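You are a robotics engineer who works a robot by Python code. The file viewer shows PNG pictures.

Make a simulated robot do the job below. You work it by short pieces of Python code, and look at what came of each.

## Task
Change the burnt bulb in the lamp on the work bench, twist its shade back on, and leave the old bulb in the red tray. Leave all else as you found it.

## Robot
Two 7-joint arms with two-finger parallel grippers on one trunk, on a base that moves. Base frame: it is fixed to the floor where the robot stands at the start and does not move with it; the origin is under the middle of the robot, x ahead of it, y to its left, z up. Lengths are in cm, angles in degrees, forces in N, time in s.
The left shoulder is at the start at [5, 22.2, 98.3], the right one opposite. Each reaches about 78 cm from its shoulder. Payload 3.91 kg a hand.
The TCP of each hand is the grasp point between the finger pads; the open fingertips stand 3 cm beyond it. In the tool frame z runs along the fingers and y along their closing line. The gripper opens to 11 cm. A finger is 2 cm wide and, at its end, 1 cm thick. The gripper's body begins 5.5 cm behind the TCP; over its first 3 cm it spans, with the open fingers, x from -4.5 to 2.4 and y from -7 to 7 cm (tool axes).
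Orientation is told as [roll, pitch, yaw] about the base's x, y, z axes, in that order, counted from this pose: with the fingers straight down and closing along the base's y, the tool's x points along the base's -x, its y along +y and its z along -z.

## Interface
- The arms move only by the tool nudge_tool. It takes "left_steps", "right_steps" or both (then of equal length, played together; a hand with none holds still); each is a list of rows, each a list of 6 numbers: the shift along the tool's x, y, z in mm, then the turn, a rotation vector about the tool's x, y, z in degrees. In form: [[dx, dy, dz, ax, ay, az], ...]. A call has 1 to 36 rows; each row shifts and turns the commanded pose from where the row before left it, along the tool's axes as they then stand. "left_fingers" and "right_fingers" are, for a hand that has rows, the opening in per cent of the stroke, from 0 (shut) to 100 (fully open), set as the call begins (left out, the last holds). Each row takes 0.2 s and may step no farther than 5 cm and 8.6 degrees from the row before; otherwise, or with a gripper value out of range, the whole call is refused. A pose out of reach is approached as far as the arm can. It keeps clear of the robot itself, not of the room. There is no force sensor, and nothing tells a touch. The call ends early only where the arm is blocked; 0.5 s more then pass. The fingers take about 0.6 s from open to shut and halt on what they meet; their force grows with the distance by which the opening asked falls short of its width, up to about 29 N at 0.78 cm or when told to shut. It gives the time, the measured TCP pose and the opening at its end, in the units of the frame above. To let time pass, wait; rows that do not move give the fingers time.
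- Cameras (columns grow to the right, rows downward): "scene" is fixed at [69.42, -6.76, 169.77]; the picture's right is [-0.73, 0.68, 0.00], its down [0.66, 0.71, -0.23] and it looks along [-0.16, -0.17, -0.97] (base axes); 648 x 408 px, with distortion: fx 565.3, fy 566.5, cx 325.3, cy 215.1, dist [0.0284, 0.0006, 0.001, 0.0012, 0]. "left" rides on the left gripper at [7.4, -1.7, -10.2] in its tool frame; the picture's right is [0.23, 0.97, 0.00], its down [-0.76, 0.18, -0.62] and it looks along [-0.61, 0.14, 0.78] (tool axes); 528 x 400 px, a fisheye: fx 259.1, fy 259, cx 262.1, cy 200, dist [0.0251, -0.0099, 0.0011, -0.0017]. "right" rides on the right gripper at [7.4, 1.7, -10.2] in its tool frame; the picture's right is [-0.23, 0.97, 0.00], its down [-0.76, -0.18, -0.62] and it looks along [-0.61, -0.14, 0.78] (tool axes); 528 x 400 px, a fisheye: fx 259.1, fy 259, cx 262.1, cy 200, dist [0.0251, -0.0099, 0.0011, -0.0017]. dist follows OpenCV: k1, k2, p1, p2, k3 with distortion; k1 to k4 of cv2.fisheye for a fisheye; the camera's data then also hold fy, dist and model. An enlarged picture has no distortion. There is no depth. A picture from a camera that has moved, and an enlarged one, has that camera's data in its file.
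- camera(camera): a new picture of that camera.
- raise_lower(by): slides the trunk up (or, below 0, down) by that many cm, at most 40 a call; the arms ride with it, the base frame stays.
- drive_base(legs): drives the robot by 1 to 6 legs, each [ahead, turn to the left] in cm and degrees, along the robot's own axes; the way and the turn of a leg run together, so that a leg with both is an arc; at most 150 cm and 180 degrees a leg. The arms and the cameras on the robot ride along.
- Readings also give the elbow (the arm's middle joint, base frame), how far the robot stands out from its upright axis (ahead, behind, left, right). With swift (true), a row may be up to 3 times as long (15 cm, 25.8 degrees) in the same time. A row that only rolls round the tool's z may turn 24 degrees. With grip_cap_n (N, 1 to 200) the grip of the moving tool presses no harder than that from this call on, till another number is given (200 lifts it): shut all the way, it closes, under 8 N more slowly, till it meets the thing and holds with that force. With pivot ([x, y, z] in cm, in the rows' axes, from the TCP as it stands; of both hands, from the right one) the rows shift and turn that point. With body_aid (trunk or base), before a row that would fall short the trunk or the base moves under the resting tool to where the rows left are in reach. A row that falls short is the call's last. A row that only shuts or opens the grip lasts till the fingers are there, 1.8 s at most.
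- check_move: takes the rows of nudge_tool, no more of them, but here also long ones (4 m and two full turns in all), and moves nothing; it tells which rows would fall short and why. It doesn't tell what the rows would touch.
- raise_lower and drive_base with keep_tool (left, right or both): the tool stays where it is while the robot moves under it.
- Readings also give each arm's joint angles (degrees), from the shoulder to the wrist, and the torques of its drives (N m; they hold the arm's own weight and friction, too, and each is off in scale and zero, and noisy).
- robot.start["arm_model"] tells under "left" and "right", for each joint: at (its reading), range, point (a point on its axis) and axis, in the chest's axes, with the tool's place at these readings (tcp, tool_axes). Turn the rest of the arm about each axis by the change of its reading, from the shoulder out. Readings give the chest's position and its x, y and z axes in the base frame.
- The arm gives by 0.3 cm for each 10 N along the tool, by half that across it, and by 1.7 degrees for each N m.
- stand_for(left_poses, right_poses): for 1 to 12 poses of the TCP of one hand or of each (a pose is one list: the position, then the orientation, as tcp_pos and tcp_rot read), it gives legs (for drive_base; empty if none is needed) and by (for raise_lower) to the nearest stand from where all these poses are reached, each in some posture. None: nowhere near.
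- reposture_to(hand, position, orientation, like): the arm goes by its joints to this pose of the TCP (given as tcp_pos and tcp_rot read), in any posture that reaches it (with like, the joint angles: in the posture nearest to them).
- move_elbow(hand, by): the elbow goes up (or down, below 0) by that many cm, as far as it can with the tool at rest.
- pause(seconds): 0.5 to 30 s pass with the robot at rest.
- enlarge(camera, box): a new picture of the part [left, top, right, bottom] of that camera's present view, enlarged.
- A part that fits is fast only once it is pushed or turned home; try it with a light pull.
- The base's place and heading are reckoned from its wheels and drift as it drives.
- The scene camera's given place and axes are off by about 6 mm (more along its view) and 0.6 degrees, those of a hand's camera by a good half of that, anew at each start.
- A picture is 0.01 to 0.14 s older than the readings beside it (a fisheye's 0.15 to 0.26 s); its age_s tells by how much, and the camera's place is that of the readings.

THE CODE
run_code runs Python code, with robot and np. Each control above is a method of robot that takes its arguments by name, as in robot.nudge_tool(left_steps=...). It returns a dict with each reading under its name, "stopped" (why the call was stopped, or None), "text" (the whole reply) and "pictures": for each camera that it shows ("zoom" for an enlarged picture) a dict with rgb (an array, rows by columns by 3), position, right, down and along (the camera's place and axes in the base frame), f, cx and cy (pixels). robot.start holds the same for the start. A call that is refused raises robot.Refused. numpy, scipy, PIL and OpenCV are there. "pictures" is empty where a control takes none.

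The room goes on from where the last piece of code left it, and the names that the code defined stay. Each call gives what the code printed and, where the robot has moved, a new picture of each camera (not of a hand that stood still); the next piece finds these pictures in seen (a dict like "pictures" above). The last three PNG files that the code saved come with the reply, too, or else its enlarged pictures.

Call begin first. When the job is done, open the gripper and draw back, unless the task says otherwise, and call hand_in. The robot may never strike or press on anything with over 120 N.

Request:
begin()

```text
The code runs in /workdir/runs/start0.
time_s: 0.0
left_tcp_pos: [50.21, 13.06, 105.12]
left_tcp_rot: [0.0, 0.1, 0.0]
left_gripper_width: 11.0
left_joint angles: [116.4, 19.1, -83.5, 59.5, -74.7, 115.2, -134.7]
left_joint torques: [14.55, -2.29, 6.33, -0.79, -0.03, 0.12, -0.08]
left_elbow: [30.69, 29.91, 111.16]
right_tcp_pos: [38.65, -25.09, 105.76]
right_tcp_rot: [0.1, 0.0, 0.0]
right_gripper_width: 10.99
right_joint angles: [-18.4, 141.5, 40.3, 94.1, -41.1, 95.0, -146.5]
right_joint torques: [5.29, 4.04, 2.23, -3.62, 0.08, 0.01, -0.02]
right_elbow: [13.94, -39.58, 120.72]
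trunk travel left (down, up): [-22.5, 25.7]
robot x, y, heading: [0.59, 0.01, 0.2]
stands out: [55.0, 29.3, 36.7, 47.2]
chest position: [-0.07, 0.0, 98.36]
chest axes: [[1.0, 0.0, 0.0], [0.0, 1.0, 0.0], [0.0, 0.0, 1.0]]
at 0 s; pictures: scene, right, left
```

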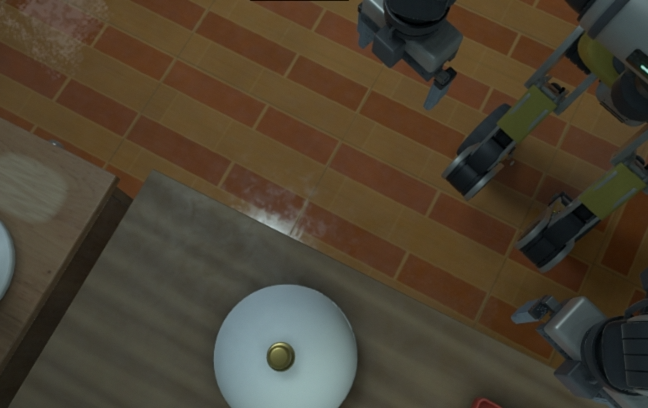

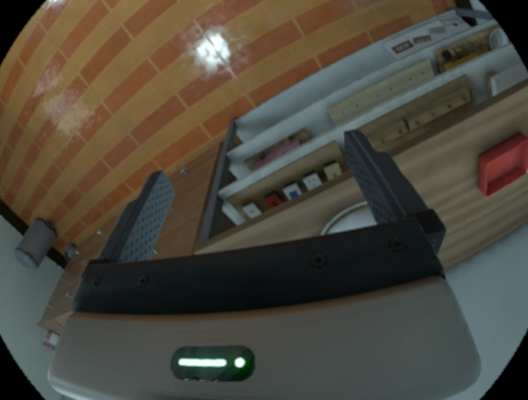

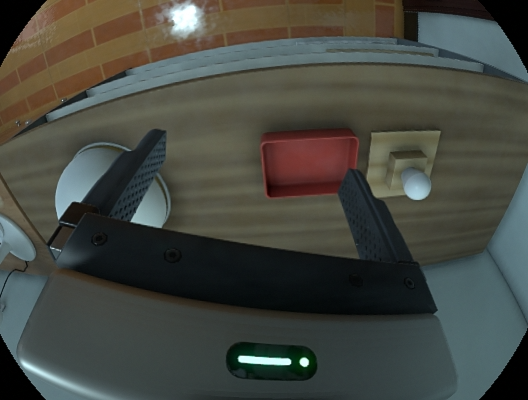

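```python
import numpy as np, cv2, json
from PIL import Image
s=robot.start
for k,v in s.items():
    if k!='pictures': print(k, v)
for c,p in s['pictures'].items():
    print(c,{k:(v if k!='rgb' else v.shape) for k,v in p.items()})
for c in ['scene','left','right']:
    Image.fromarray(s['pictures'][c]['rgb']).resize((s['pictures'][c]['rgb'].shape[1]*2,s['pictures'][c]['rgb'].shape[0]*2),Image.LANCZOS).save(f'{c}.png')
```

```text
stopped None
text time_s: 0.0
left_tcp_pos: [50.21, 13.06, 105.12]
left_tcp_rot: [0.0, 0.1, 0.0]
left_gripper_width: 11.0
left_joint angles: [116.4, 19.1, -83.5, 59.5, -74.7, 115.2, -134.7]
left_joint torques: [14.55, -2.29, 6.33, -0.79, -0.03, 0.12, -0.08]
left_elbow: [30.69, 29.91, 111.16]
right_tcp_pos: [38.65, -25.09, 105.76]
right_tcp_rot: [0.1, 0.0, 0.0]
right_gripper_width: 10.99
right_joint angles: [-18.4, 141.5, 40.3, 94.1, -41.1, 95.0, -146.5]
right_joint torques: [5.29, 4.04, 2.23, -3.62, 0.08, 0.01, -0.02]
right_elbow: [13.94, -39.58, 120.72]
trunk travel left (down, up): [-22.5, 25.7]
robot x, y, heading: [0.59, 0.01, 0.2]
stands out: [55.0, 29.3, 36.7, 47.2]
chest position: [-0.07, 0.0, 98.36]
chest axes: [[1.0, 0.0, 0.0], [0.0, 1.0, 0.0], [0.0, 0.0, 1.0]]
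time_s 0.0
left_tcp_pos [50.21, 13.06, 105.12]
left_tcp_rot [0.0, 0.1, 0.0]
left_gripper_width 11.0
left_joint angles [116.4, 19.1, -83.5, 59.5, -74.7, 115.2, -134.7]
left_joint torques [14.55, -2.29, 6.33, -0.79, -0.03, 0.12, -0.08]
left_elbow [30.69, 29.91, 111.16]
right_tcp_pos [38.65, -25.09, 105.76]
right_tcp_rot [0.1, 0.0, 0.0]
right_gripper_width 10.99
right_joint angles [-18.4, 141.5, 40.3, 94.1, -41.1, 95.0, -146.5]
right_joint torques [5.29, 4.04, 2.23, -3.62, 0.08, 0.01, -0.02]
right_elbow [13.94, -39.58, 120.72]
trunk travel left (down, up) [-22.5, 25.7]
robot x, y, heading [0.59, 0.01, 0.2]
stands out [55.0, 29.3, 36.7, 47.2]
chest position [-0.07, 0.0, 98.36]
chest axes [[1.0, 0.0, 0.0], [0.0, 1.0, 0.0], [0.0, 0.0, 1.0]]
arm_model {'left': {'at': [116.44, 19.09, -83.52, 59.53, -74.74, 115.16, -134.65], 'range': [[-66.0, 170.0], [-23.0, 147.0], [-147.0, 147.0], [2.0, 144.0], [-164.0, 164.0], [-115.0, 115.0], [-172.0, 172.0]], 'point': [[5.0, 15.78, 0.0], [5.0, 22.22, 0.0], [12.55, 25.14, 3.76], [30.66, 30.08, 13.02], [37.74, 25.66, 17.41], [50.21, 13.06, 25.74], [50.21, 13.06, 20.24]], 'axis': [[0.0, -1.0, 0.0], [-0.4453, 0.0, 0.8954], [-0.8461, -0.327, -0.4208], [0.4755, -0.1066, -0.8732], [-0.6365, 0.6435, -0.4252], [0.711, 0.7032, 0.0], [0.0, 0.0, 1.0]], 'slides': [False, False, False, False, False, False, False], 'tcp': [50.21, 13.06, 6.74], 'tool_axes': [[-1.0, -0.0005, 0.0], [-0.0005, 1.0, 0.0], [0.0, 0.0, -1.0]]}, 'right': {'at': [-18.43, 141.5, 40.28, 94.1, -41.07, 94.99, -146.53], 'range': [[-66.0, 170.0], [-23.0, 147.0], [-147.0, 147.0], [2.0, 144.0], [-164.0, 164.0], [-115.0, 115.0], [-172.0, 172.0]], 'point': [[5.0, -15.78, 0.0], [5.0, -22.22, 0.0], [7.21, -27.78, 6.63], [14.07, -39.74, 22.38], [22.34, -35.85, 24.68], [38.62, -25.09, 26.39], [38.62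, -25.09, 20.89]], 'axis': [[0.0, -1.0, 0.0], [-0.9487, 0.0, 0.3162], [0.2475, -0.6225, 0.7424], [-0.4632, 0.597, 0.655], [0.8311, 0.5492, 0.0872], [-0.5513, 0.8343, 0.0007], [-0.0001, 0.0007, -1.0]], 'slides': [False, False, False, False, False, False, False], 'tcp': [38.62, -25.08, 7.39], 'tool_axes': [[-1.0, 0.0002, 0.0001], [0.0002, 1.0, 0.0007], [-0.0001, 0.0007, -1.0]]}}
scene {'position': array([ 69.42,  -6.76, 169.77]), 'right': array([-0.7314,  0.682 ,  0.    ]), 'down': array([ 0.6637,  0.7118, -0.23  ]), 'along': array([-0.1569, -0.1682, -0.9732]), 'f': 565.3, 'cx': 325.3, 'cy': 215.1, 'fy': 566.5, 'dist': array([0.0284, 0.0006, 0.001 , 0.0012, 0.    ]), 'model': 'radial', 'age_s': 0.03, 'rgb': (408, 648, 3)}
right {'position': array([ 31.2 , -23.22, 115.9 ]), 'right': array([0.2283, 0.9736, 0.0016]), 'down': array([ 0.7611, -0.1796,  0.6234]), 'along': array([ 0.6073, -0.1411, -0.7819]), 'f': 259.1, 'cx': 262.1, 'cy': 200.0, 'fy': 259.0, 'dist': array([ 0.0251, -0.0099,  0.0011, -0.0017]), 'model': 'fisheye', 'age_s': 0.228, 'rgb': (400, 528, 3)}
left {'position': array([ 42.78,  11.29, 115.14]), 'right': array([-0.2281,  0.9736,  0.0011]), 'down': array([0.761 , 0.1776, 0.6239]), 'along': array([ 0.6073,  0.1432, -0.7815]), 'f': 259.1, 'cx': 262.1, 'cy': 200.0, 'fy': 259.0, 'dist': array([ 0.0251, -0.0099,  0.0011, -0.0017]), 'model': 'fisheye', 'age_s': 0.178, 'rgb': (400, 528, 3)}
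at 0 s; pictures: scene.png, left.png, right.png
```

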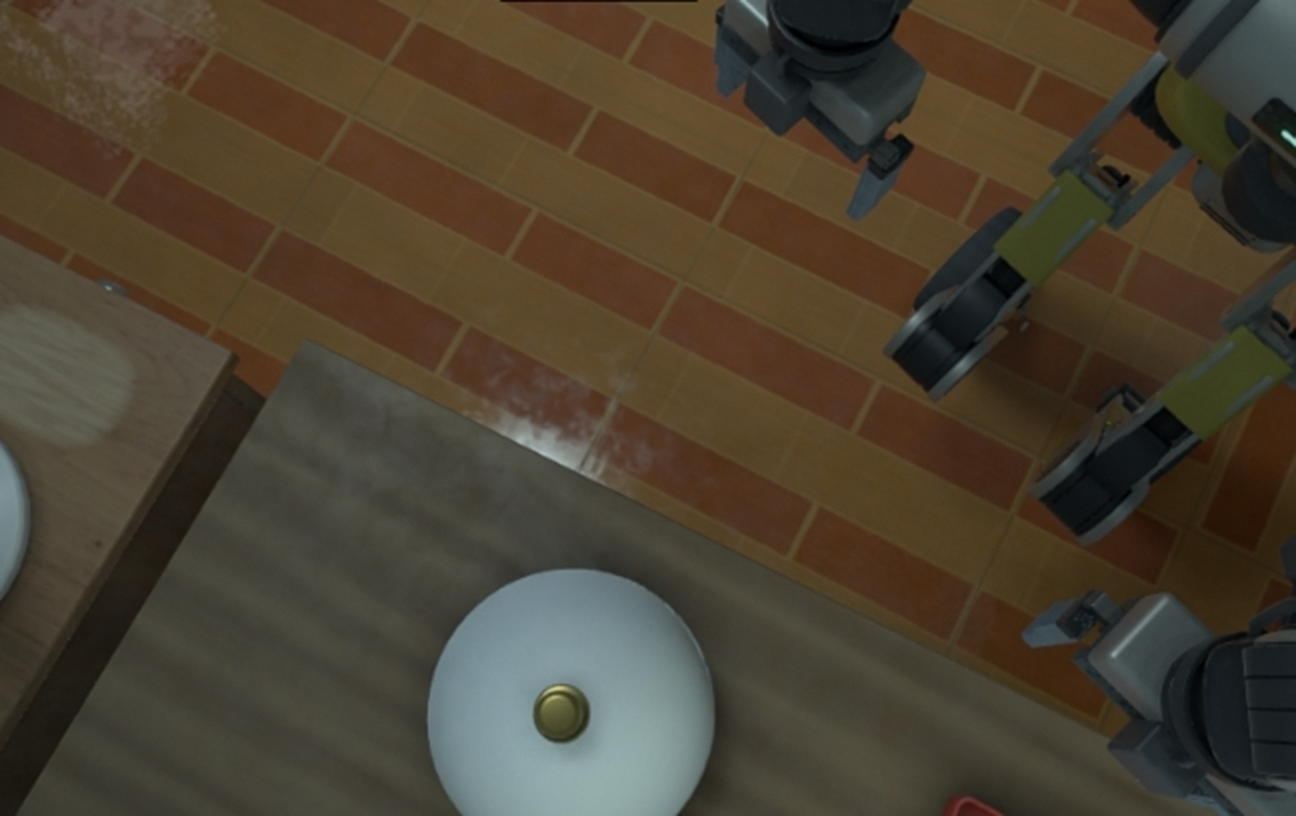

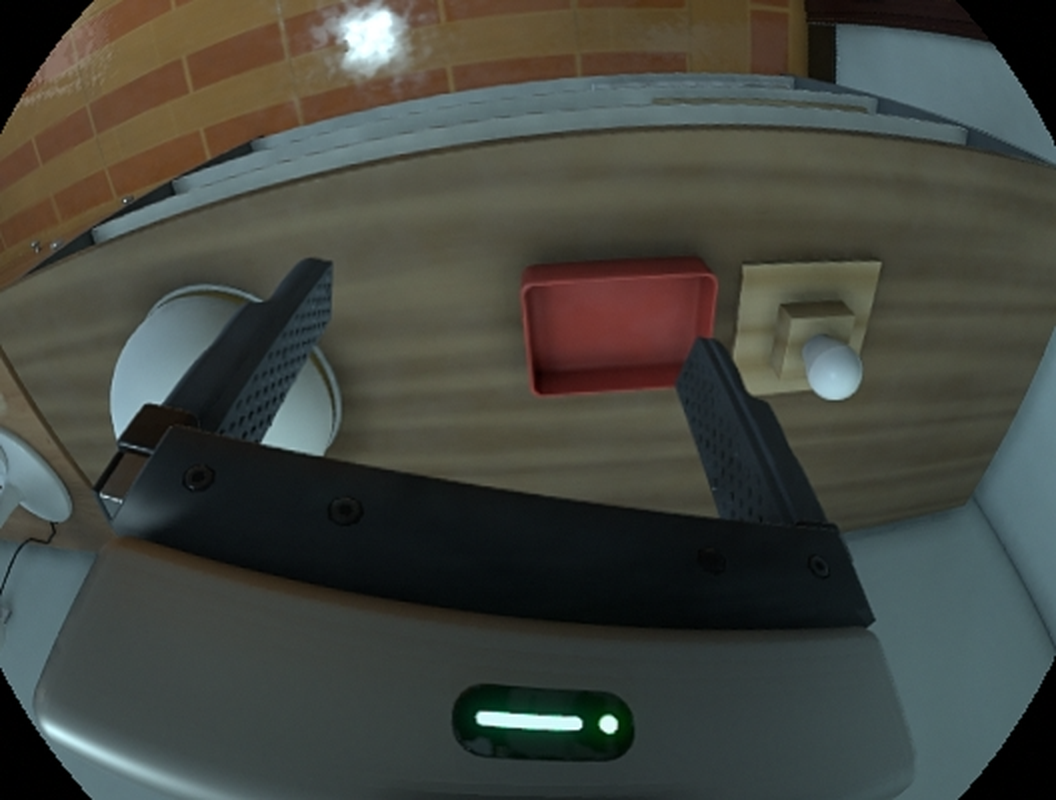

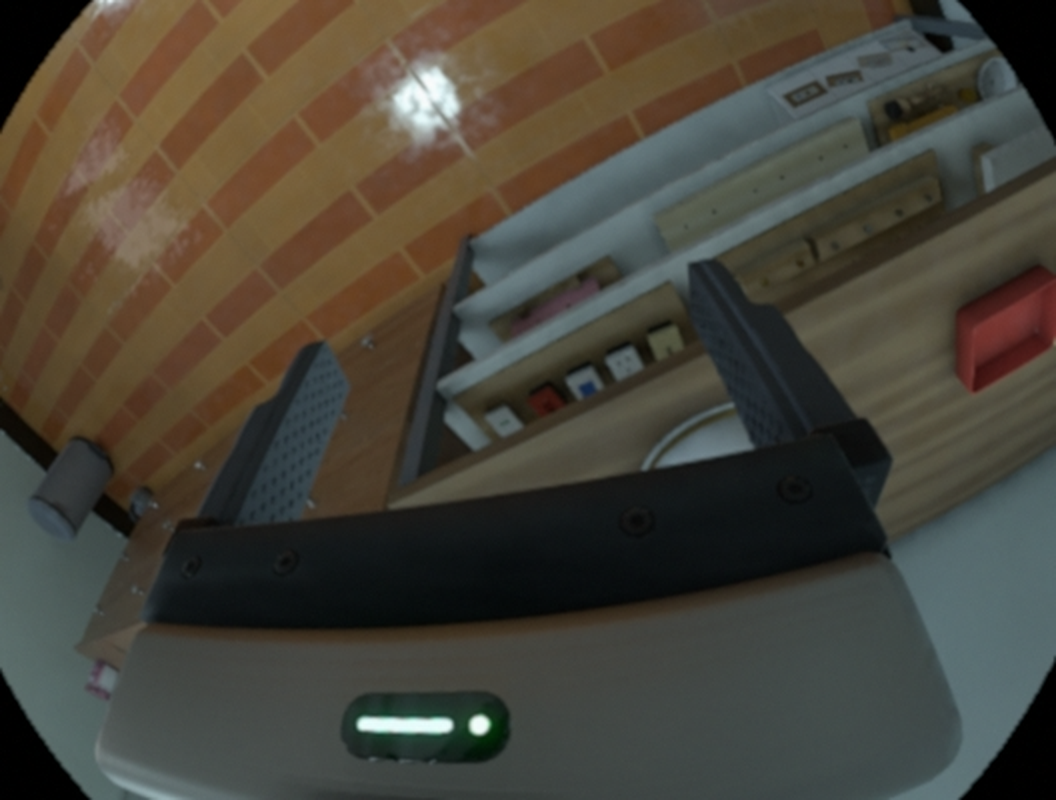

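```python
from scipy.spatial.transform import Rotation as Rot
np.set_printoptions(precision=2,suppress=True,linewidth=160)
R0=np.diag([-1.,1,-1])
def rpy2R(r): return Rot.from_euler('xyz',r,degrees=True).as_matrix()@R0
def R2rpy(R): return Rot.from_matrix(R@R0.T).as_euler('xyz',degrees=True)
def K(p): return np.array([[p['f'],0,p['cx']],[0,p.get('fy',p['f']),p['cy']],[0,0,1.]])
def axes(p): return np.stack([p['right'],p['down'],p['along']],1)
def ray(p,uv):
    uv=np.array(uv,float).reshape(-1,1,2)
    m=p.get('model')
    if m=='fisheye': n=cv2.fisheye.undistortPoints(uv,K(p),np.array(p['dist'],float).reshape(4,1))
    elif m=='radial': n=cv2.undistortPoints(uv,K(p),np.array(p['dist'],float))
    else: n=cv2.undistortPoints(uv,K(p),None)
    n=n.reshape(-1,2); d=np.c_[n,np.ones(len(n))]@axes(p).T
    d/=np.linalg.norm(d,axis=1,keepdims=True)
    return d[0] if len(d)==1 else d
def proj(p,X):
    X=np.array(X,float).reshape(-1,3); c=(X-p['position'])@axes(p)
    m=p.get('model')
    if m=='fisheye':
        r=np.hypot(c[:,0],c[:,1])+1e-12; th=np.arctan2(r,c[:,2]); k=p['dist']
        td=th*(1+k[0]*th**2+k[1]*th**4+k[2]*th**6+k[3]*th**8)
        uv=np.c_[p['f']*td*c[:,0]/r+p['cx'],p['fy']*td*c[:,1]/r+p['cy']]
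    else:
        uv=cv2.projectPoints(c.reshape(-1,1,3),np.zeros(3),np.zeros(3),K(p),np.array(p['dist'],float) if m=='radial' else None)[0].reshape(-1,2)
    return uv[0] if len(uv)==1 else uv
def onz(p,uv,z):
    d=np.atleast_2d(ray(p,uv)); X=p['position']+d*((z-p['position'][2])/d[:,2])[:,None]
    return X[0] if len(X)==1 else X
def tri(*obs):
    A=np.zeros((3,3));b=np.zeros(3);L=[]
    for p,uv in obs:
        d=ray(p,uv);M=np.eye(3)-np.outer(d,d);A+=M;b+=M@p['position'];L.append((M,p['position']))
    X=np.linalg.solve(A,b)
    return X,[round(float(np.linalg.norm(M@(X-o))),2) for M,o in L]
P0=s['pictures']
print('corner',tri((P0['scene'],(153,171)),(P0['right'],(195,250))))
print('tray corner',tri((P0['scene'],(480,400)),(P0['right'],(479,159)),(P0['left'],(263,142))))
print('tray corner2',tri((P0['right'],(487,194)),(P0['left'],(268,197))))
for z in (70,75,80,85):
    print(z,onz(P0['scene'],[(153,171),(560,372),(10,405),(286,356)],z))
    print(onz(P0['left'],[(263,142),(268,197),(357,138),(406,163)],z))
```

```text
corner (array([ 70.75, -47.96,  78.61]), [0.05, 0.05])
tray corner (array([58.14, 14.5 , 81.07]), [0.67, 0.52, 0.89])
tray corner2 (array([66.88, 18.06, 82.62]), [0.29, 0.29])
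70 [[ 70.89 -51.79  70.  ]
 [ 42.88  22.86  70.  ]
 [113.79 -36.14  70.  ]
 [ 75.09 -10.53  70.  ]]
[[63.97 16.48 70.  ]
 [76.74 20.64 70.  ]
 [58.37 34.21 70.  ]
 [60.45 48.13 70.  ]]
75 [[ 70.81 -49.53  75.  ]
 [ 44.21  21.38  75.  ]
 [111.56 -34.67  75.  ]
 [ 74.81 -10.34  75.  ]]
[[61.62 15.91 75.  ]
 [72.97 19.6  75.  ]
 [56.64 31.67 75.  ]
 [58.49 44.05 75.  ]]
80 [[ 70.74 -47.27  80.  ]
 [ 45.54  19.89  80.  ]
 [109.34 -33.2   80.  ]
 [ 74.52 -10.15  80.  ]]
[[59.27 15.33 80.  ]
 [69.21 18.57 80.  ]
 [54.92 29.13 80.  ]
 [56.53 39.97 80.  ]]
85 [[ 70.67 -45.02  85.  ]
 [ 46.87  18.41  85.  ]
 [107.12 -31.73  85.  ]
 [ 74.24  -9.97  85.  ]]
[[56.93 14.76 85.  ]
 [65.45 17.53 85.  ]
 [53.19 26.6  85.  ]
 [54.58 35.89 85.  ]]
at 0 s; pictures: none, as the robot has not moved
```

```python
ST=dict(s)
def upd(r):
    global ST
    for k,v in r.items():
        if k not in('pictures',): ST[k]=v
    if r.get('stopped'): print('STOPPED:',r['stopped'])
    return r
def pose(h): return np.array(ST[h+'_tcp_pos'],float), rpy2R(ST[h+'_tcp_rot'])
def rows_between(p0,Ra,p1,Rb,ds=3.0,da=6.0,n=None):
    rv=Rot.from_matrix(Ra.T@Rb).as_rotvec(degrees=True)
    if n is None: n=max(1,int(np.ceil(np.linalg.norm(p1-p0)/ds-1e-9)),int(np.ceil(np.linalg.norm(rv)/da-1e-9)))
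    rows=[];R=Ra.copy();dp=(p1-p0)/n;dR=Rot.from_rotvec(rv/n,degrees=True).as_matrix()
    for i in range(n):
        rows.append([float(x) for x in list(R.T@dp*10)+list(rv/n)]);R=R@dR
    return rows
def show(h=None):
    for hh in ([h] if h else ['left','right']):
        print(hh,ST[hh+'_tcp_pos'],ST[hh+'_tcp_rot'],'w',ST[hh+'_gripper_width'],'q',ST[hh+'_joint angles'],'tq',ST[hh+'_joint torques'],'elb',ST[hh+'_elbow'])
def run_rows(h,rows,fingers=None,**kw):
    r=None
    for i in range(0,len(rows),36):
        a={h+'_steps':rows[i:i+36]}
        if fingers is not None: a[h+'_fingers']=fingers
        r=upd(robot.nudge_tool(**a,**kw))
        if r.get('stopped'): break
    return r
def goto(h,p=None,R=None,fingers=None,ds=3.0,da=6.0,check=False,**kw):
    p0,Ra=pose(h)
    p=p0 if p is None else np.array(p,float)
    if R is None: R=Ra
    R=np.array(R,float)
    if R.shape==(3,): R=rpy2R(R)
    rows=rows_between(p0,Ra,p,R,ds,da)
    if check:
        print(robot.check_move(**{h+'_steps':rows[:36]})['text']);return
    r=run_rows(h,rows,fingers,**kw); show(h); return r
def save(p,name,sc=2):
    im=Image.fromarray(p['rgb']); im.resize((int(im.width*sc),int(im.height*sc)),Image.LANCZOS).save(name+'.png')
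def cam(c):
    r=robot.camera(camera=c); return r['pictures'][c]
def zoom(c,box):
    r=robot.enlarge(camera=c,box=[int(b) for b in box]); return r['pictures']['zoom']
goto('left',[52,8,108],[0,-20,-30],check=True)
r=goto('left',[52,8,108],[0,-20,-30])
print(r['text'], r['pictures'].keys())
```

```text
every row is in reach
left [52.23, 8.04, 107.88] [-0.1, -19.9, -29.9] w 11.0 q [120.1, 20.4, -83.9, 67.1, -76.3, 96.8, -158.9] tq [13.68, -2.21, 7.01, -1.26, -0.11, -0.25, -0.01] elb [29.43, 30.84, 112.73]
time_s: 1.6
left_tcp_pos: [52.23, 8.04, 107.88]
left_tcp_rot: [-0.1, -19.9, -29.9]
left_gripper_width: 11.0
left_joint angles: [120.1, 20.4, -83.9, 67.1, -76.3, 96.8, -158.9]
left_joint torques: [13.68, -2.21, 7.01, -1.26, -0.11, -0.25, -0.01]
left_elbow: [29.43, 30.84, 112.73]
right_tcp_pos: [38.65, -25.09, 105.76]
right_tcp_rot: [0.1, 0.0, 0.0]
right_gripper_width: 10.99
right_joint angles: [-18.4, 141.5, 40.3, 94.0, -41.0, 95.1, -146.6]
right_joint torques: [5.25, 3.85, 2.27, -3.56, 0.06, 0.0, -0.01]
right_elbow: [14.2, -39.76, 120.56]
left joints allow a turn about the tool's z of: [10.0, -350.0]
trunk travel left (down, up): [-22.5, 25.7]
robot x, y, heading: [0.59, 0.01, 0.2]
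stands out: [57.0, 29.3, 37.4, 47.2]
chest position: [0.09, -0.05, 98.29]
chest axes: [[1.0, 0.0, -0.0001], [0.0, 1.0, 0.0], [0.0001, 0.0, 1.0]] dict_keys([])
at 2 s; pictures: scene, left
```

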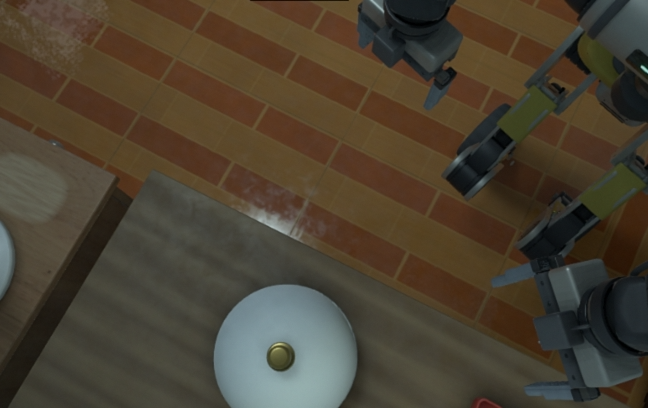

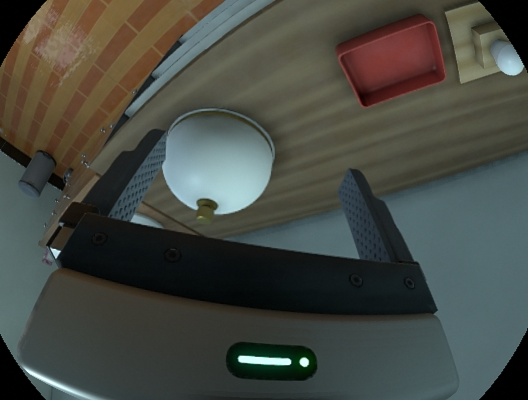

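```python
P1=dict(seen)
def up(p,name,sc=1):
    im=Image.fromarray(p['rgb']).rotate(180)
    im.resize((int(im.width*sc),int(im.height*sc)),Image.LANCZOS).save(name+'.png')
z1=zoom('left',[140,90,300,240]); print(z1['rgb'].shape,{k:v for k,v in z1.items() if k!='rgb'})
z2=zoom('scene',[200,270,380,408])
z3=zoom('left',[420,0,528,110])
print('knob',tri((P1['scene'],(281,356)),(P1['left'],(205,217))))
```

```text
(528, 528, 3) {'position': array([ 42.03,  11.71, 114.93]), 'right': array([ 0.3 ,  0.95, -0.08]), 'down': array([ 0.53, -0.09,  0.84]), 'along': array([ 0.8 , -0.3 , -0.53]), 'f': 758.1, 'cx': 409.6, 'cy': 385.0, 'age_s': 0.179}
knob (array([74.1 , -9.97, 95.83]), [0.03, 0.03])
at 2 s; pictures: 005_zoom.png, 006_zoom.png, 007_zoom.png
```

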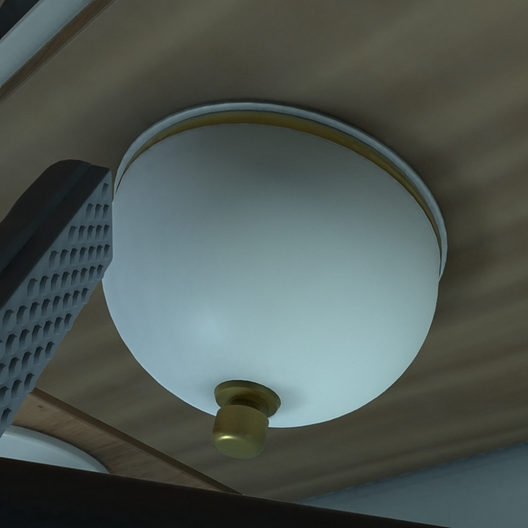

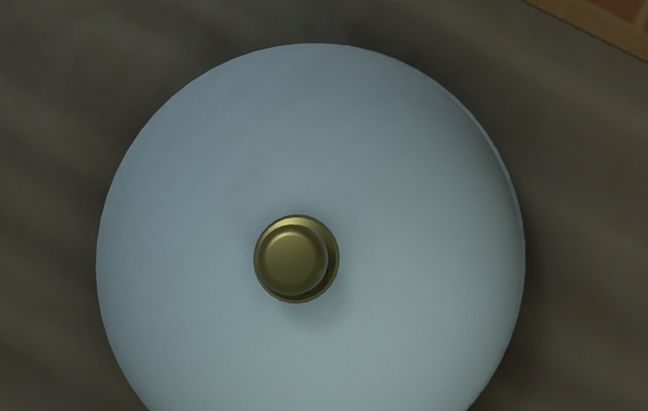

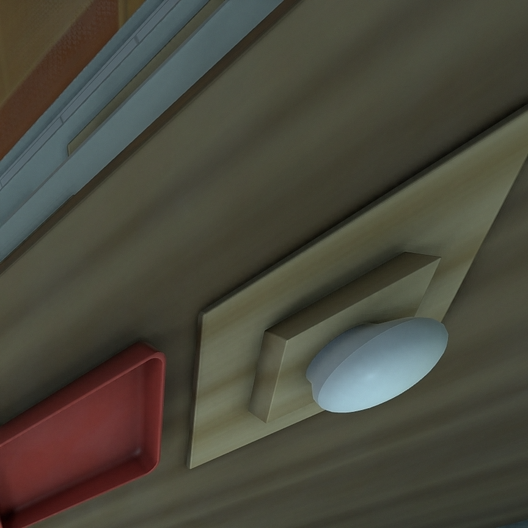

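```python
for z in (0,10,20,30,40,50,60): print(z,onz(P1['scene'],[(443,178),(467,200),(517,247),(545,272),(505,105)],z).round(1).tolist())
print('newbulb',tri((P0['left'],(417,185)),(P1['left'],(510,58))))
print('tray c',tri((P0['left'],(268,197)),(P1['left'],(364,106))),tri((P0['left'],(262,143)),(P1['left'],(339,57))))
print(robot.stand_for(left_poses=[[74,-10,88,0,0,20],[74,-10,105,0,0,20],[57,38,88,0,0,20],[57,38,105,0,0,20],[61,24,82,0,0,20]],right_poses=[[74,-10,94,0,0,20],[74,-10,112,0,0,20],[80,-34,100,0,0,20]])['text'])
```

```text
0 [[7.0, -19.7, 0.0], [6.7, -9.7, 0.0], [6.3, 10.8, 0.0], [5.8, 21.6, 0.0], [-25.1, -23.3, 0.0]]
10 [[10.7, -18.9, 10.0], [10.4, -9.5, 10.0], [10.0, 9.7, 10.0], [9.6, 19.9, 10.0], [-19.5, -22.3, 10.0]]
20 [[14.4, -18.2, 20.0], [14.1, -9.3, 20.0], [13.7, 8.7, 20.0], [13.3, 18.2, 20.0], [-13.9, -21.3, 20.0]]
30 [[18.0, -17.4, 30.0], [17.8, -9.2, 30.0], [17.5, 7.7, 30.0], [17.1, 16.6, 30.0], [-8.4, -20.3, 30.0]]
40 [[21.7, -16.7, 40.0], [21.5, -9.0, 40.0], [21.2, 6.6, 40.0], [20.8, 14.9, 40.0], [-2.8, -19.4, 40.0]]
50 [[25.4, -15.9, 50.0], [25.2, -8.8, 50.0], [24.9, 5.6, 50.0], [24.5, 13.2, 50.0], [2.8, -18.4, 50.0]]
60 [[29.1, -15.1, 60.0], [28.8, -8.7, 60.0], [28.6, 4.6, 60.0], [28.3, 11.6, 60.0], [8.3, -17.4, 60.0]]
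newbulb (array([ 50.07,  25.55, 100.2 ]), [0.07, 0.07])
tray c (array([54.36, 14.42, 99.57]), [0.14, 0.14]) (array([50.6 , 13.08, 98.53]), [0.09, 0.09])
legs: [[0.0, -18.4], [23.72, 0.0], [0.0, 18.4]]
by: 20.0
at 2 s; pictures: scene
```

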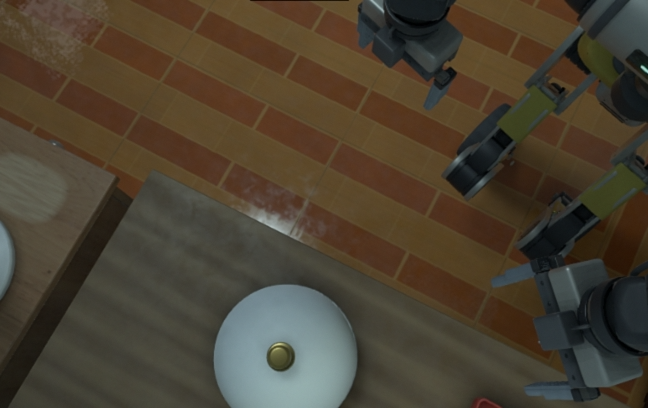

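```python
r=upd(robot.raise_lower(by=18)); print(r['text'])
r=upd(robot.drive_base(legs=[[0,-28],[22,0],[0,48]])); print(r['text'])
```

```text
time_s: 4.3
left_tcp_pos: [52.09, 8.03, 125.75]
left_tcp_rot: [-0.2, -19.9, -29.6]
left_gripper_width: 11.0
left_joint angles: [120.8, 20.6, -85.2, 67.4, -75.3, 96.1, -158.8]
left_joint torques: [14.17, -3.07, 7.07, -1.51, -0.07, -0.12, -0.13]
left_elbow: [29.55, 30.95, 130.73]
right_tcp_pos: [38.55, -25.16, 123.55]
right_tcp_rot: [0.2, 0.0, 0.0]
right_gripper_width: 10.99
right_joint angles: [-18.4, 141.4, 40.4, 94.1, -41.1, 95.1, -146.4]
right_joint torques: [5.59, 4.45, 2.39, -4.02, 0.14, 0.08, -0.07]
right_elbow: [13.98, -39.71, 138.7]
trunk travel left (down, up): [-40.5, 7.7]
robot x, y, heading: [0.59, 0.01, 0.2]
stands out: [57.0, 29.3, 37.4, 47.2]
chest position: [0.03, -0.0, 116.32]
chest axes: [[1.0, 0.0, 0.0], [0.0, 1.0, 0.0], [0.0, 0.0, 1.0]]
time_s: 9.9
left_tcp_pos: [65.43, 15.74, 125.94]
left_tcp_rot: [0.3, -20.1, -8.8]
left_gripper_width: 11.0
left_joint angles: [120.9, 20.5, -85.2, 67.3, -75.6, 96.2, -158.8]
left_joint torques: [14.24, -2.73, 6.88, -1.34, -0.16, -0.2, -0.05]
left_elbow: [36.15, 28.9, 131.05]
right_tcp_pos: [64.63, -20.06, 123.67]
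right_tcp_rot: [0.1, 0.0, 21.0]
right_gripper_width: 10.99
right_joint angles: [-18.6, 141.6, 40.5, 93.8, -41.1, 95.2, -146.6]
right_joint torques: [5.54, 3.69, 2.24, -3.59, 0.1, 0.0, 0.0]
right_elbow: [46.79, -42.46, 138.72]
trunk travel left (down, up): [-40.4, 7.8]
robot x, y, heading: [19.63, -10.2, 20.8]
stands out: [57.0, 29.3, 37.3, 47.2]
chest position: [19.42, -10.4, 116.2]
chest axes: [[0.9341, 0.3571, 0.0], [-0.3571, 0.9341, -0.0002], [0.0, 0.0002, 1.0]]
at 10 s; pictures: scene, right, left
```

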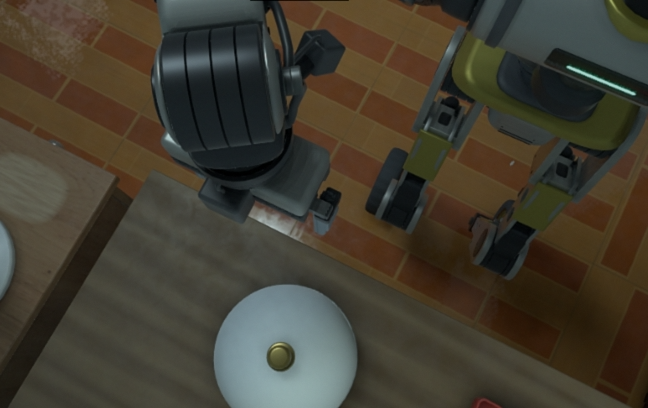

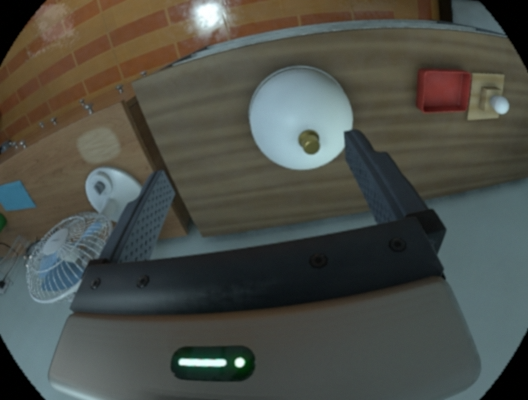

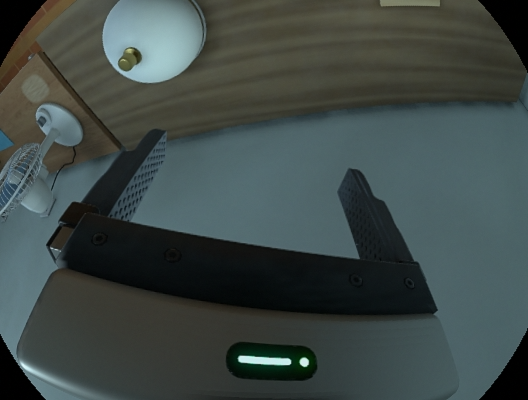

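```python
P2=dict(seen)
za=zoom('right',[280,110,340,170]); zb=zoom('left',[100,30,160,90]); zc=zoom('right',[410,50,520,140])
print(tri((P2['right'],(311,146)),(P2['left'],(126,63))))
```

```text
(array([75.33, -9.98, 94.49]), [0.06, 0.06])
at 10 s; pictures: 013_zoom.png, 014_zoom.png, 015_zoom.png
```

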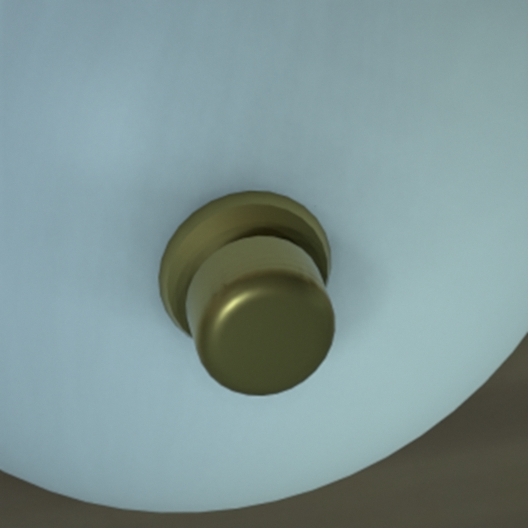

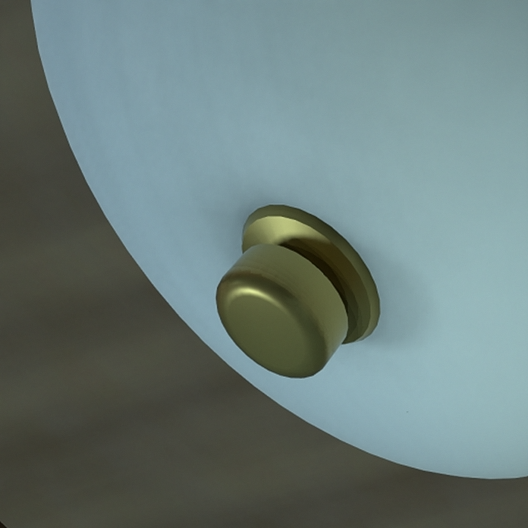

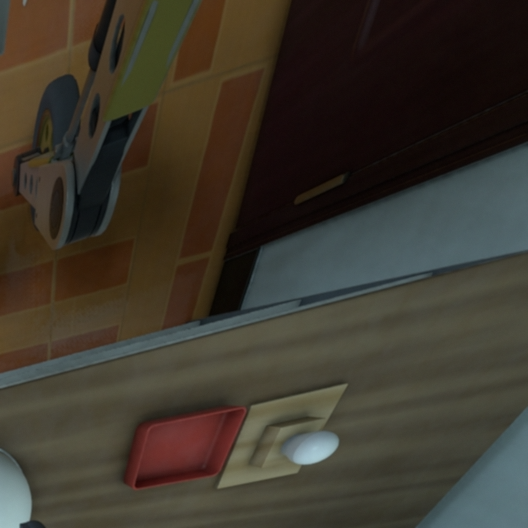

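```python
print(tri((za,(265,338)),(zb,(270,330))), tri((za,(246,270)),(zb,(312,274))))
AM=s['arm_model']
def fk(h,q,chest=None):
    m=AM[h];R=np.eye(3);t=np.zeros(3);pts=[]
    for i in range(7):
        a=np.array(m['axis'][i]);a=a/np.linalg.norm(a);p=np.array(m['point'][i])
        pts.append(R@p+t)
        Ri=Rot.from_rotvec(a*np.radians(q[i]-m['at'][i])).as_matrix()
        t=t+R@(p-Ri@p);R=R@Ri
    tcp=R@np.array(m['tcp'])+t;Rt=R@np.array(m['tool_axes']).T
    C=np.array(ST['chest axes']).T;c=np.array(ST['chest position'])
    return C@tcp+c,C@Rt,[C@x+c for x in pts]
for h in('left','right'):
    p,R,_=fk(h,ST[h+'_joint angles']);print(p,R2rpy(R));show(h)
goto('right',[75.2,-10,104],[0,0,21],check=True)
r=goto('right',[75.2,-10,104],[0,0,21]); print([l for l in r['text'].split('\n') if 'allow' in l])
```

```text
(array([75.37, -9.95, 95.09]), [0.05, 0.05]) (array([75.27, -9.91, 91.87]), [0.06, 0.06])
[ 65.24  15.77 125.88] [  0.22 -20.01  -8.77]
left [65.43, 15.74, 125.94] [0.3, -20.1, -8.8] w 11.0 q [120.9, 20.5, -85.2, 67.3, -75.6, 96.2, -158.8] tq [14.24, -2.73, 6.88, -1.34, -0.16, -0.2, -0.05] elb [36.15, 28.9, 131.05]
[ 64.5  -19.99 123.69] [-0.01  0.02 20.98]
right [64.63, -20.06, 123.67] [0.1, 0.0, 21.0] w 10.99 q [-18.6, 141.6, 40.5, 93.8, -41.1, 95.2, -146.6] tq [5.54, 3.69, 2.24, -3.59, 0.1, 0.0, 0.0] elb [46.79, -42.46, 138.72]
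right hand would fall short: row 9 (row 9: joint 1, 2 at its end (1 is at the shoulder); short by 0.4 cm and 0.0 degrees; another posture of the arm reaches the last pose; with body_aid the robot looks for a place from which the rows are in reach)
right [75.14, -10.22, 103.97] [0.1, 0.0, 21.0] w 10.99 q [-65.7, 147.0, 64.4, 79.7, -67.8, 82.7, -139.3] tq [9.47, 0.75, 3.06, -1.07, 0.06, -0.08, 0.04] elb [59.9, -34.46, 125.94]
["right joints allow a turn about the tool's z of: [0.0, 0.0]"]
at 12 s; pictures: scene, right
```

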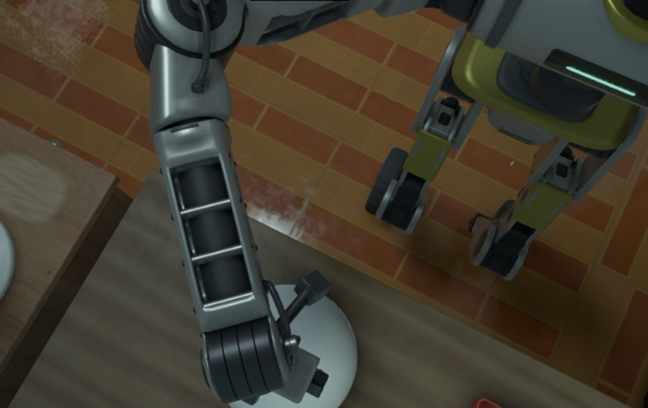

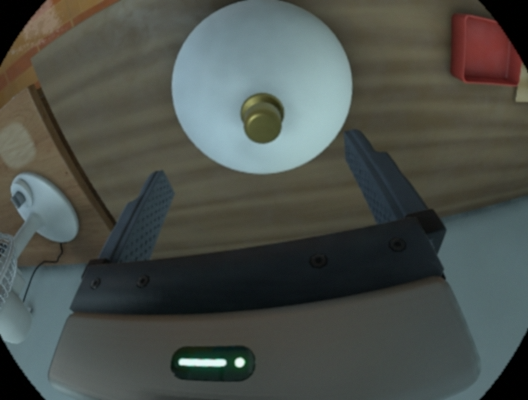

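```python
from scipy.optimize import least_squares
P3=dict(seen)
zd=zoom('right',[232,85,294,150])
def ik(h,p,R,q0,w=0.02,qpref=None):
    rg=np.array(AM[h]['range']);mid=rg.mean(1);half=(rg[:,1]-rg[:,0])/2
    R=np.array(R,float)
    if R.shape==(3,):R=rpy2R(R)
    def f(q):
        pp,RR,_=fk(h,q)
        e=(q-mid)/half
        return np.r_[pp-p,Rot.from_matrix(RR@R.T).as_rotvec(degrees=True)*0.3,w*e[:6]**2*10 if qpref is None else w*(q-qpref)*0.1]
    o=least_squares(f,np.clip(q0,rg[:,0]+1e-3,rg[:,1]-1e-3),bounds=(rg[:,0],rg[:,1]))
    return o.x,np.linalg.norm(o.fun[:6])
rng=np.random.default_rng(0)
def sols(h,p,R,n=14):
    rg=np.array(AM[h]['range']);out=[]
    for i in range(n):
        q,e=ik(h,np.array(p,float),R,rng.uniform(rg[:,0],rg[:,1]))
        if e<0.1 and not any(np.abs(q-o).max()<8 for o in out):
            out.append(q);print(h,q.round(0),'elbow',fk(h,q)[2][3].round(0))
    return out
a=sols('right',[75.3,-10,94],[0,0,21])
print()
a=sols('left',[75.3,-10,88],[0,0,21])
```

```text
right [  92.   36.  -99.   80.  -87.   83. -136.] elbow [ 61. -35. 117.]
right [ 85.  36. -88.  80.  86. -88.  44.] elbow [ 61. -35. 114.]
at 12 s; pictures: 019_zoom.png
```

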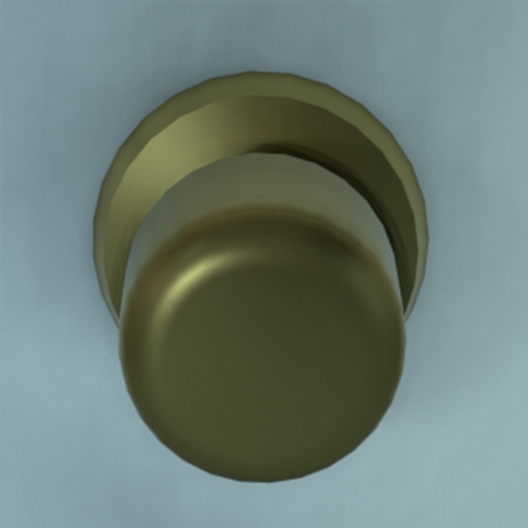

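```python
print(tri((za,(265,338)),(zb,(270,330)),(zd,(263,355))))
X,e=tri((zc,(65,245)),(P2['scene'],(500,277)));print(X,e)
C=np.array(ST['chest axes']);c=np.array(ST['chest position']);print('knee in chest',C@(X-c))
for z in (30,40,50,60): print(z,(onz(P2['scene'],[(500,277),(400,230)],z)-c)@C.T)
print('edge',(onz(P2['scene'],[(153,171),(560,372)],78)-c)@C.T)
print('bulb',tri((P2['right'],(500,104)),(P0['left'],(417,185))))
```

```text
(array([75.33, -9.91, 95.12]), [0.08, 0.03, 0.07])
[25.44 10.34 23.94] [1.24, 1.24]
knee in chest [ 13.01  17.19 -92.21]
30 [[ 13.42  16.57 -86.15]
 [ 13.48 -10.39 -86.15]]
40 [[ 15.9   14.35 -76.15]
 [ 15.95 -10.68 -76.15]]
50 [[ 18.37  12.13 -66.15]
 [ 18.42 -10.97 -66.15]]
60 [[ 20.84   9.9  -56.15]
 [ 20.89 -11.27 -56.15]]
edge [[ 34.45 -53.66 -38.16]
 [ 34.92  19.68 -38.15]]
bulb (array([57.32, 39.74, 85.02]), [0.37, 0.37])
at 12 s; pictures: none, as the robot has not moved
```

```python
r=goto('right',[65,-19,120],[0,0,21])
r=upd(robot.drive_base(legs=[[-14,0]])); show()
p,R=pose('right')
a=sols('right',p,R)
```

```text
right [65.05, -18.59, 120.15] [0.1, -0.1, 21.0] w 10.99 q [-39.4, 131.8, 66.8, 98.1, -55.9, 101.7, -133.3] tq [6.33, 3.74, 2.85, -2.52, 0.19, 0.05, -0.02] elb [52.48, -44.11, 132.18]
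left [52.21, 10.45, 125.96] [0.4, -20.1, -8.9] w 11.0 q [120.9, 20.5, -85.2, 67.4, -75.6, 96.2, -158.8] tq [14.17, -2.83, 6.44, -1.02, -0.09, -0.24, -0.04] elb [23.02, 23.53, 131.32]
right [51.83, -23.74, 120.09] [0.0, 0.0, 20.8] w 10.99 q [-39.5, 131.9, 66.8, 98.1, -55.8, 101.6, -133.3] tq [6.09, 3.95, 2.93, -2.21, 0.07, 0.0, 0.0] elb [39.33, -49.2, 132.03]
right [-29. 136.  52.  98. 131. -95.  41.] elbow [ 37. -48. 135.]
right [ 123.   50.  -89.   98.  116. -112.   53.] elbow [ 43. -48. 127.]
right [ 127.   50.  -94.   98.  -62.  110. -128.] elbow [ 42. -49. 128.]
at 16 s; pictures: scene, right, left
```

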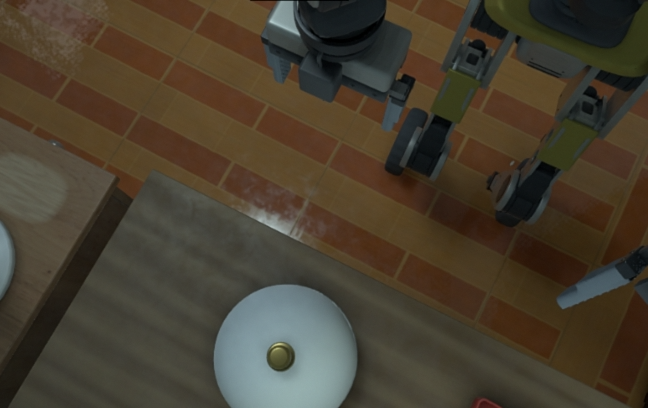

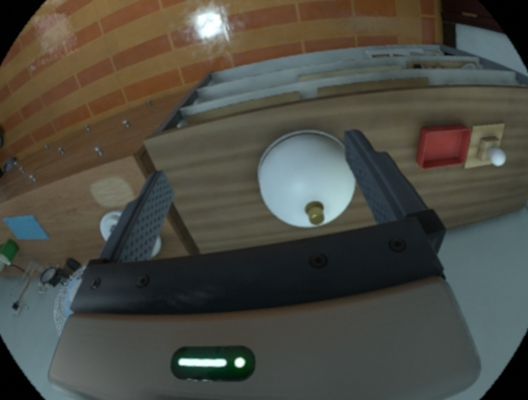

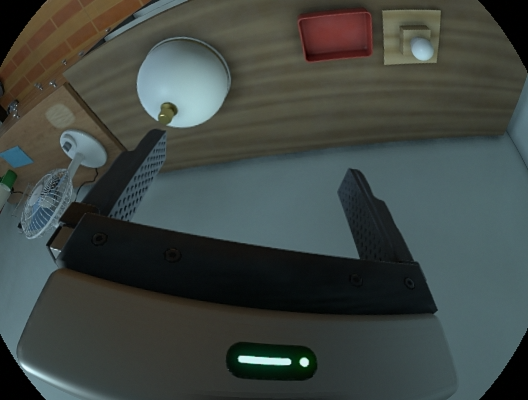

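```python
P4=dict(seen)
tp=[50,-26,112]
q,e=ik('right',np.array(tp,float),[0,0,21],np.array([110,50,-89,98,116,-105,53.]));print(q,e)
try:
    r=upd(robot.reposture_to(hand='right',position=tp,orientation=[0,0,21],like=[float(x) for x in q])); print(r['text'])
except robot.Refused as ex: print('refused',ex)
```

```text
[ 111.77   60.73  -86.36  113.67  109.44 -106.09   55.82] 0.0015509427029736628
time_s: 22.2
left_tcp_pos: [52.19, 10.43, 125.96]
left_tcp_rot: [0.4, -20.1, -9.0]
left_gripper_width: 11.0
left_joint angles: [120.9, 20.5, -85.2, 67.5, -75.7, 96.1, -158.8]
left_joint torques: [13.75, -2.63, 6.55, -1.08, -0.11, -0.25, -0.02]
left_elbow: [23.05, 23.82, 131.07]
right_tcp_pos: [49.92, -26.05, 112.1]
right_tcp_rot: [0.0, 0.1, 20.9]
right_gripper_width: 10.99
right_joint angles: [117.7, 60.5, -93.6, 113.6, 111.1, -103.2, 54.9]
right_joint torques: [5.59, -2.94, 3.13, -1.33, 0.11, -0.03, 0.02]
right_elbow: [41.35, -52.45, 123.65]
trunk travel left (down, up): [-40.4, 7.8]
robot x, y, heading: [6.32, -15.98, 20.8]
stands out: [57.0, 29.3, 37.3, 53.4]
chest position: [6.36, -15.31, 116.26]
chest axes: [[0.9351, 0.3545, 0.0], [-0.3545, 0.9351, 0.0], [0.0, 0.0, 1.0]]
at 22 s; pictures: scene, right
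```

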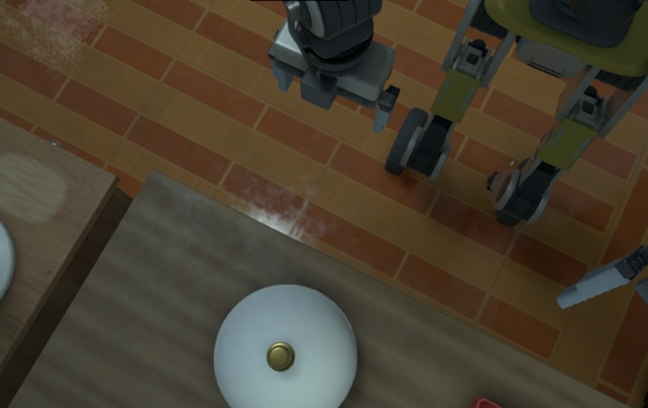

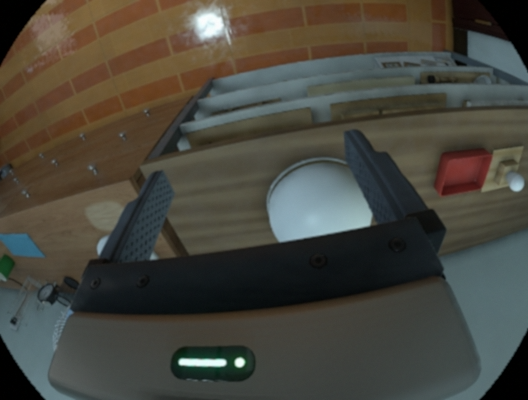

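```python
print('fan',tri((P4['left'],(48,203)),(P2['right'],(68,255))),tri((P4['left'],(85,150)),(P2['right'],(113,190))))
tp=[40,12,112]
a=sols('left',tp,[0,0,21])
```

```text
fan (array([105.56, -62.19, 102.51]), [0.2, 0.2]) (array([106.72, -60.26,  76.04]), [1.59, 1.59])
left [-46. 147.  62. 102. 125. -83.  58.] elbow [ 16.  28. 134.]
left [113.  37. -90. 102. 110. -99.  66.] elbow [ 19.  31. 126.]
left [ 118.   37.  -97.  102.  -66.   95. -115.] elbow [ 18.  30. 128.]
at 22 s; pictures: none, as the robot has not moved
```

```python
try:
    r=upd(robot.reposture_to(hand='left',position=tp,orientation=[0,0,21],like=[113,37,-90,102,110,-99,66])); show()
    r=upd(robot.drive_base(legs=[[0,-30],[19,0],[0,30],[6.5,0]])); print(r['text'])
except robot.Refused as ex: print('refused',ex)
```

```text
left [39.98, 12.06, 112.03] [0.1, -0.2, 20.6] w 11.0 q [110.7, 37.5, -88.3, 102.0, 109.1, -100.4, 66.4] tq [11.82, -2.39, 7.94, -1.37, -0.05, 0.06, -0.05] elb [19.09, 30.92, 125.27]
right [49.92, -26.05, 112.08] [0.1, 0.1, 20.9] w 10.99 q [117.6, 60.5, -93.7, 113.6, 111.0, -103.2, 54.9] tq [5.98, -2.59, 3.17, -1.03, 0.08, -0.01, -0.01] elb [41.35, -52.45, 123.65]
STOPPED: stopped in leg 4: the robot was blocked (the scanner: something stands in the base's way); the commanded pose is now the measured one
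time_s: 34.9
left_tcp_pos: [63.07, 9.28, 111.98]
left_tcp_rot: [-0.3, 0.2, 20.1]
left_gripper_width: 11.0
left_joint angles: [110.6, 37.6, -88.1, 101.8, 109.3, -100.4, 66.7]
left_joint torques: [12.23, -3.03, 7.39, -1.27, -0.04, 0.07, -0.04]
left_elbow: [42.24, 28.62, 125.08]
right_tcp_pos: [72.16, -28.79, 111.97]
right_tcp_rot: [0.0, 0.1, 19.9]
right_gripper_width: 10.99
right_joint angles: [117.5, 60.5, -93.5, 113.6, 111.0, -103.2, 54.9]
right_joint torques: [5.89, -2.42, 3.14, -1.07, 0.08, -0.01, -0.01]
right_elbow: [63.23, -55.13, 123.85]
trunk travel left (down, up): [-40.5, 7.7]
robot x, y, heading: [28.79, -17.43, 19.6]
stands out: [45.8, 29.3, 44.8, 53.5]
chest position: [28.77, -17.43, 116.3]
chest axes: [[0.9416, 0.3368, 0.0], [-0.3368, 0.9416, 0.0], [0.0, 0.0, 1.0]]
stopped in leg 4: the robot was blocked (the scanner: something stands in the base's way); the commanded pose is now the measured one
at 35 s; pictures: scene, right, left
```

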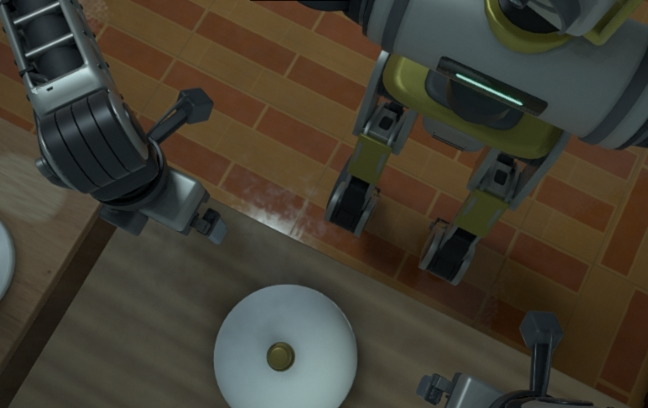

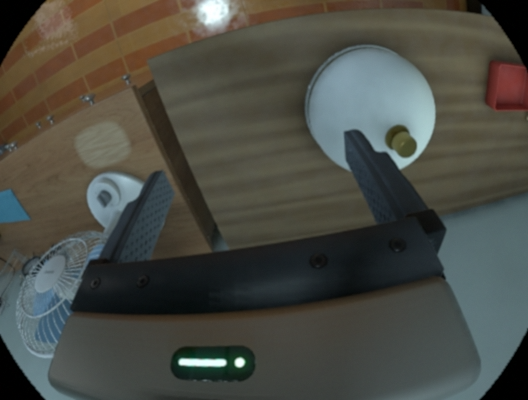

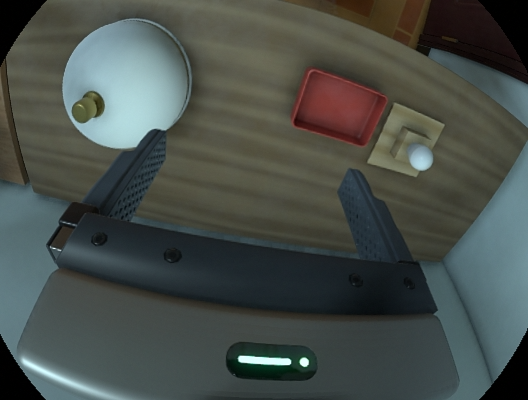

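```python
P5=dict(seen)
za=zoom('right',[372,112,432,172]); zb=zoom('left',[58,78,118,138]); zc=zoom('left',[360,95,455,190])
X,e=tri((P5['right'],(405,147)),(P5['left'],(83,111)));print(X,e)
for h,p in [('left',[75.3,-10,86]),('left',[75.3,-10,100]),('left',[58,40,86]),('left',[62,24,82]),('right',[75.3,-10,94]),('right',[75.3,-10,112]),('right',[80,-36,105])]:
    q,e=ik(h,np.array(p,float),[0,0,20],np.array(ST[h+'_joint angles']));print(h,p,q.round(0),round(e,2),fk(h,q)[2][3])
```

```text
[75.57 -9.66 94.5 ] [0.08, 0.08]
left [75.3, -10, 86] [ 74.  -7. -89.  60.  75. -85.  67.] 0.0 [ 54.37   9.63 108.26]
left [75.3, -10, 100] [ 94.  -5. -90.  65.  93. -91.  70.] 0.0 [ 55.24  10.75 118.15]
left [58, 40, 86] [ 61.  63. -70.  76.  79. -82.  12.] 0.0 [ 30.15  33.95 109.61]
left [62, 24, 82] [ 61.  52. -78.  92.  72. -79.  40.] 0.0 [ 34.94  32.08 107.02]
right [75.3, -10, 94] [ 88.  27. -93.  92.  88. -86.  65.] 0.0 [ 70.72 -38.44 115.  ]
right [75.3, -10, 112] [110.  25. -91.  85. 108. -99.  61.] 0.0 [ 69.2  -37.75 125.88]
right [80, -36, 105] [  96.   68.  -83.  102.   95. -102.   34.] 0.0 [ 62.01 -57.75 117.91]
at 35 s; pictures: 028_zoom.png, 029_zoom.png, 030_zoom.png
```

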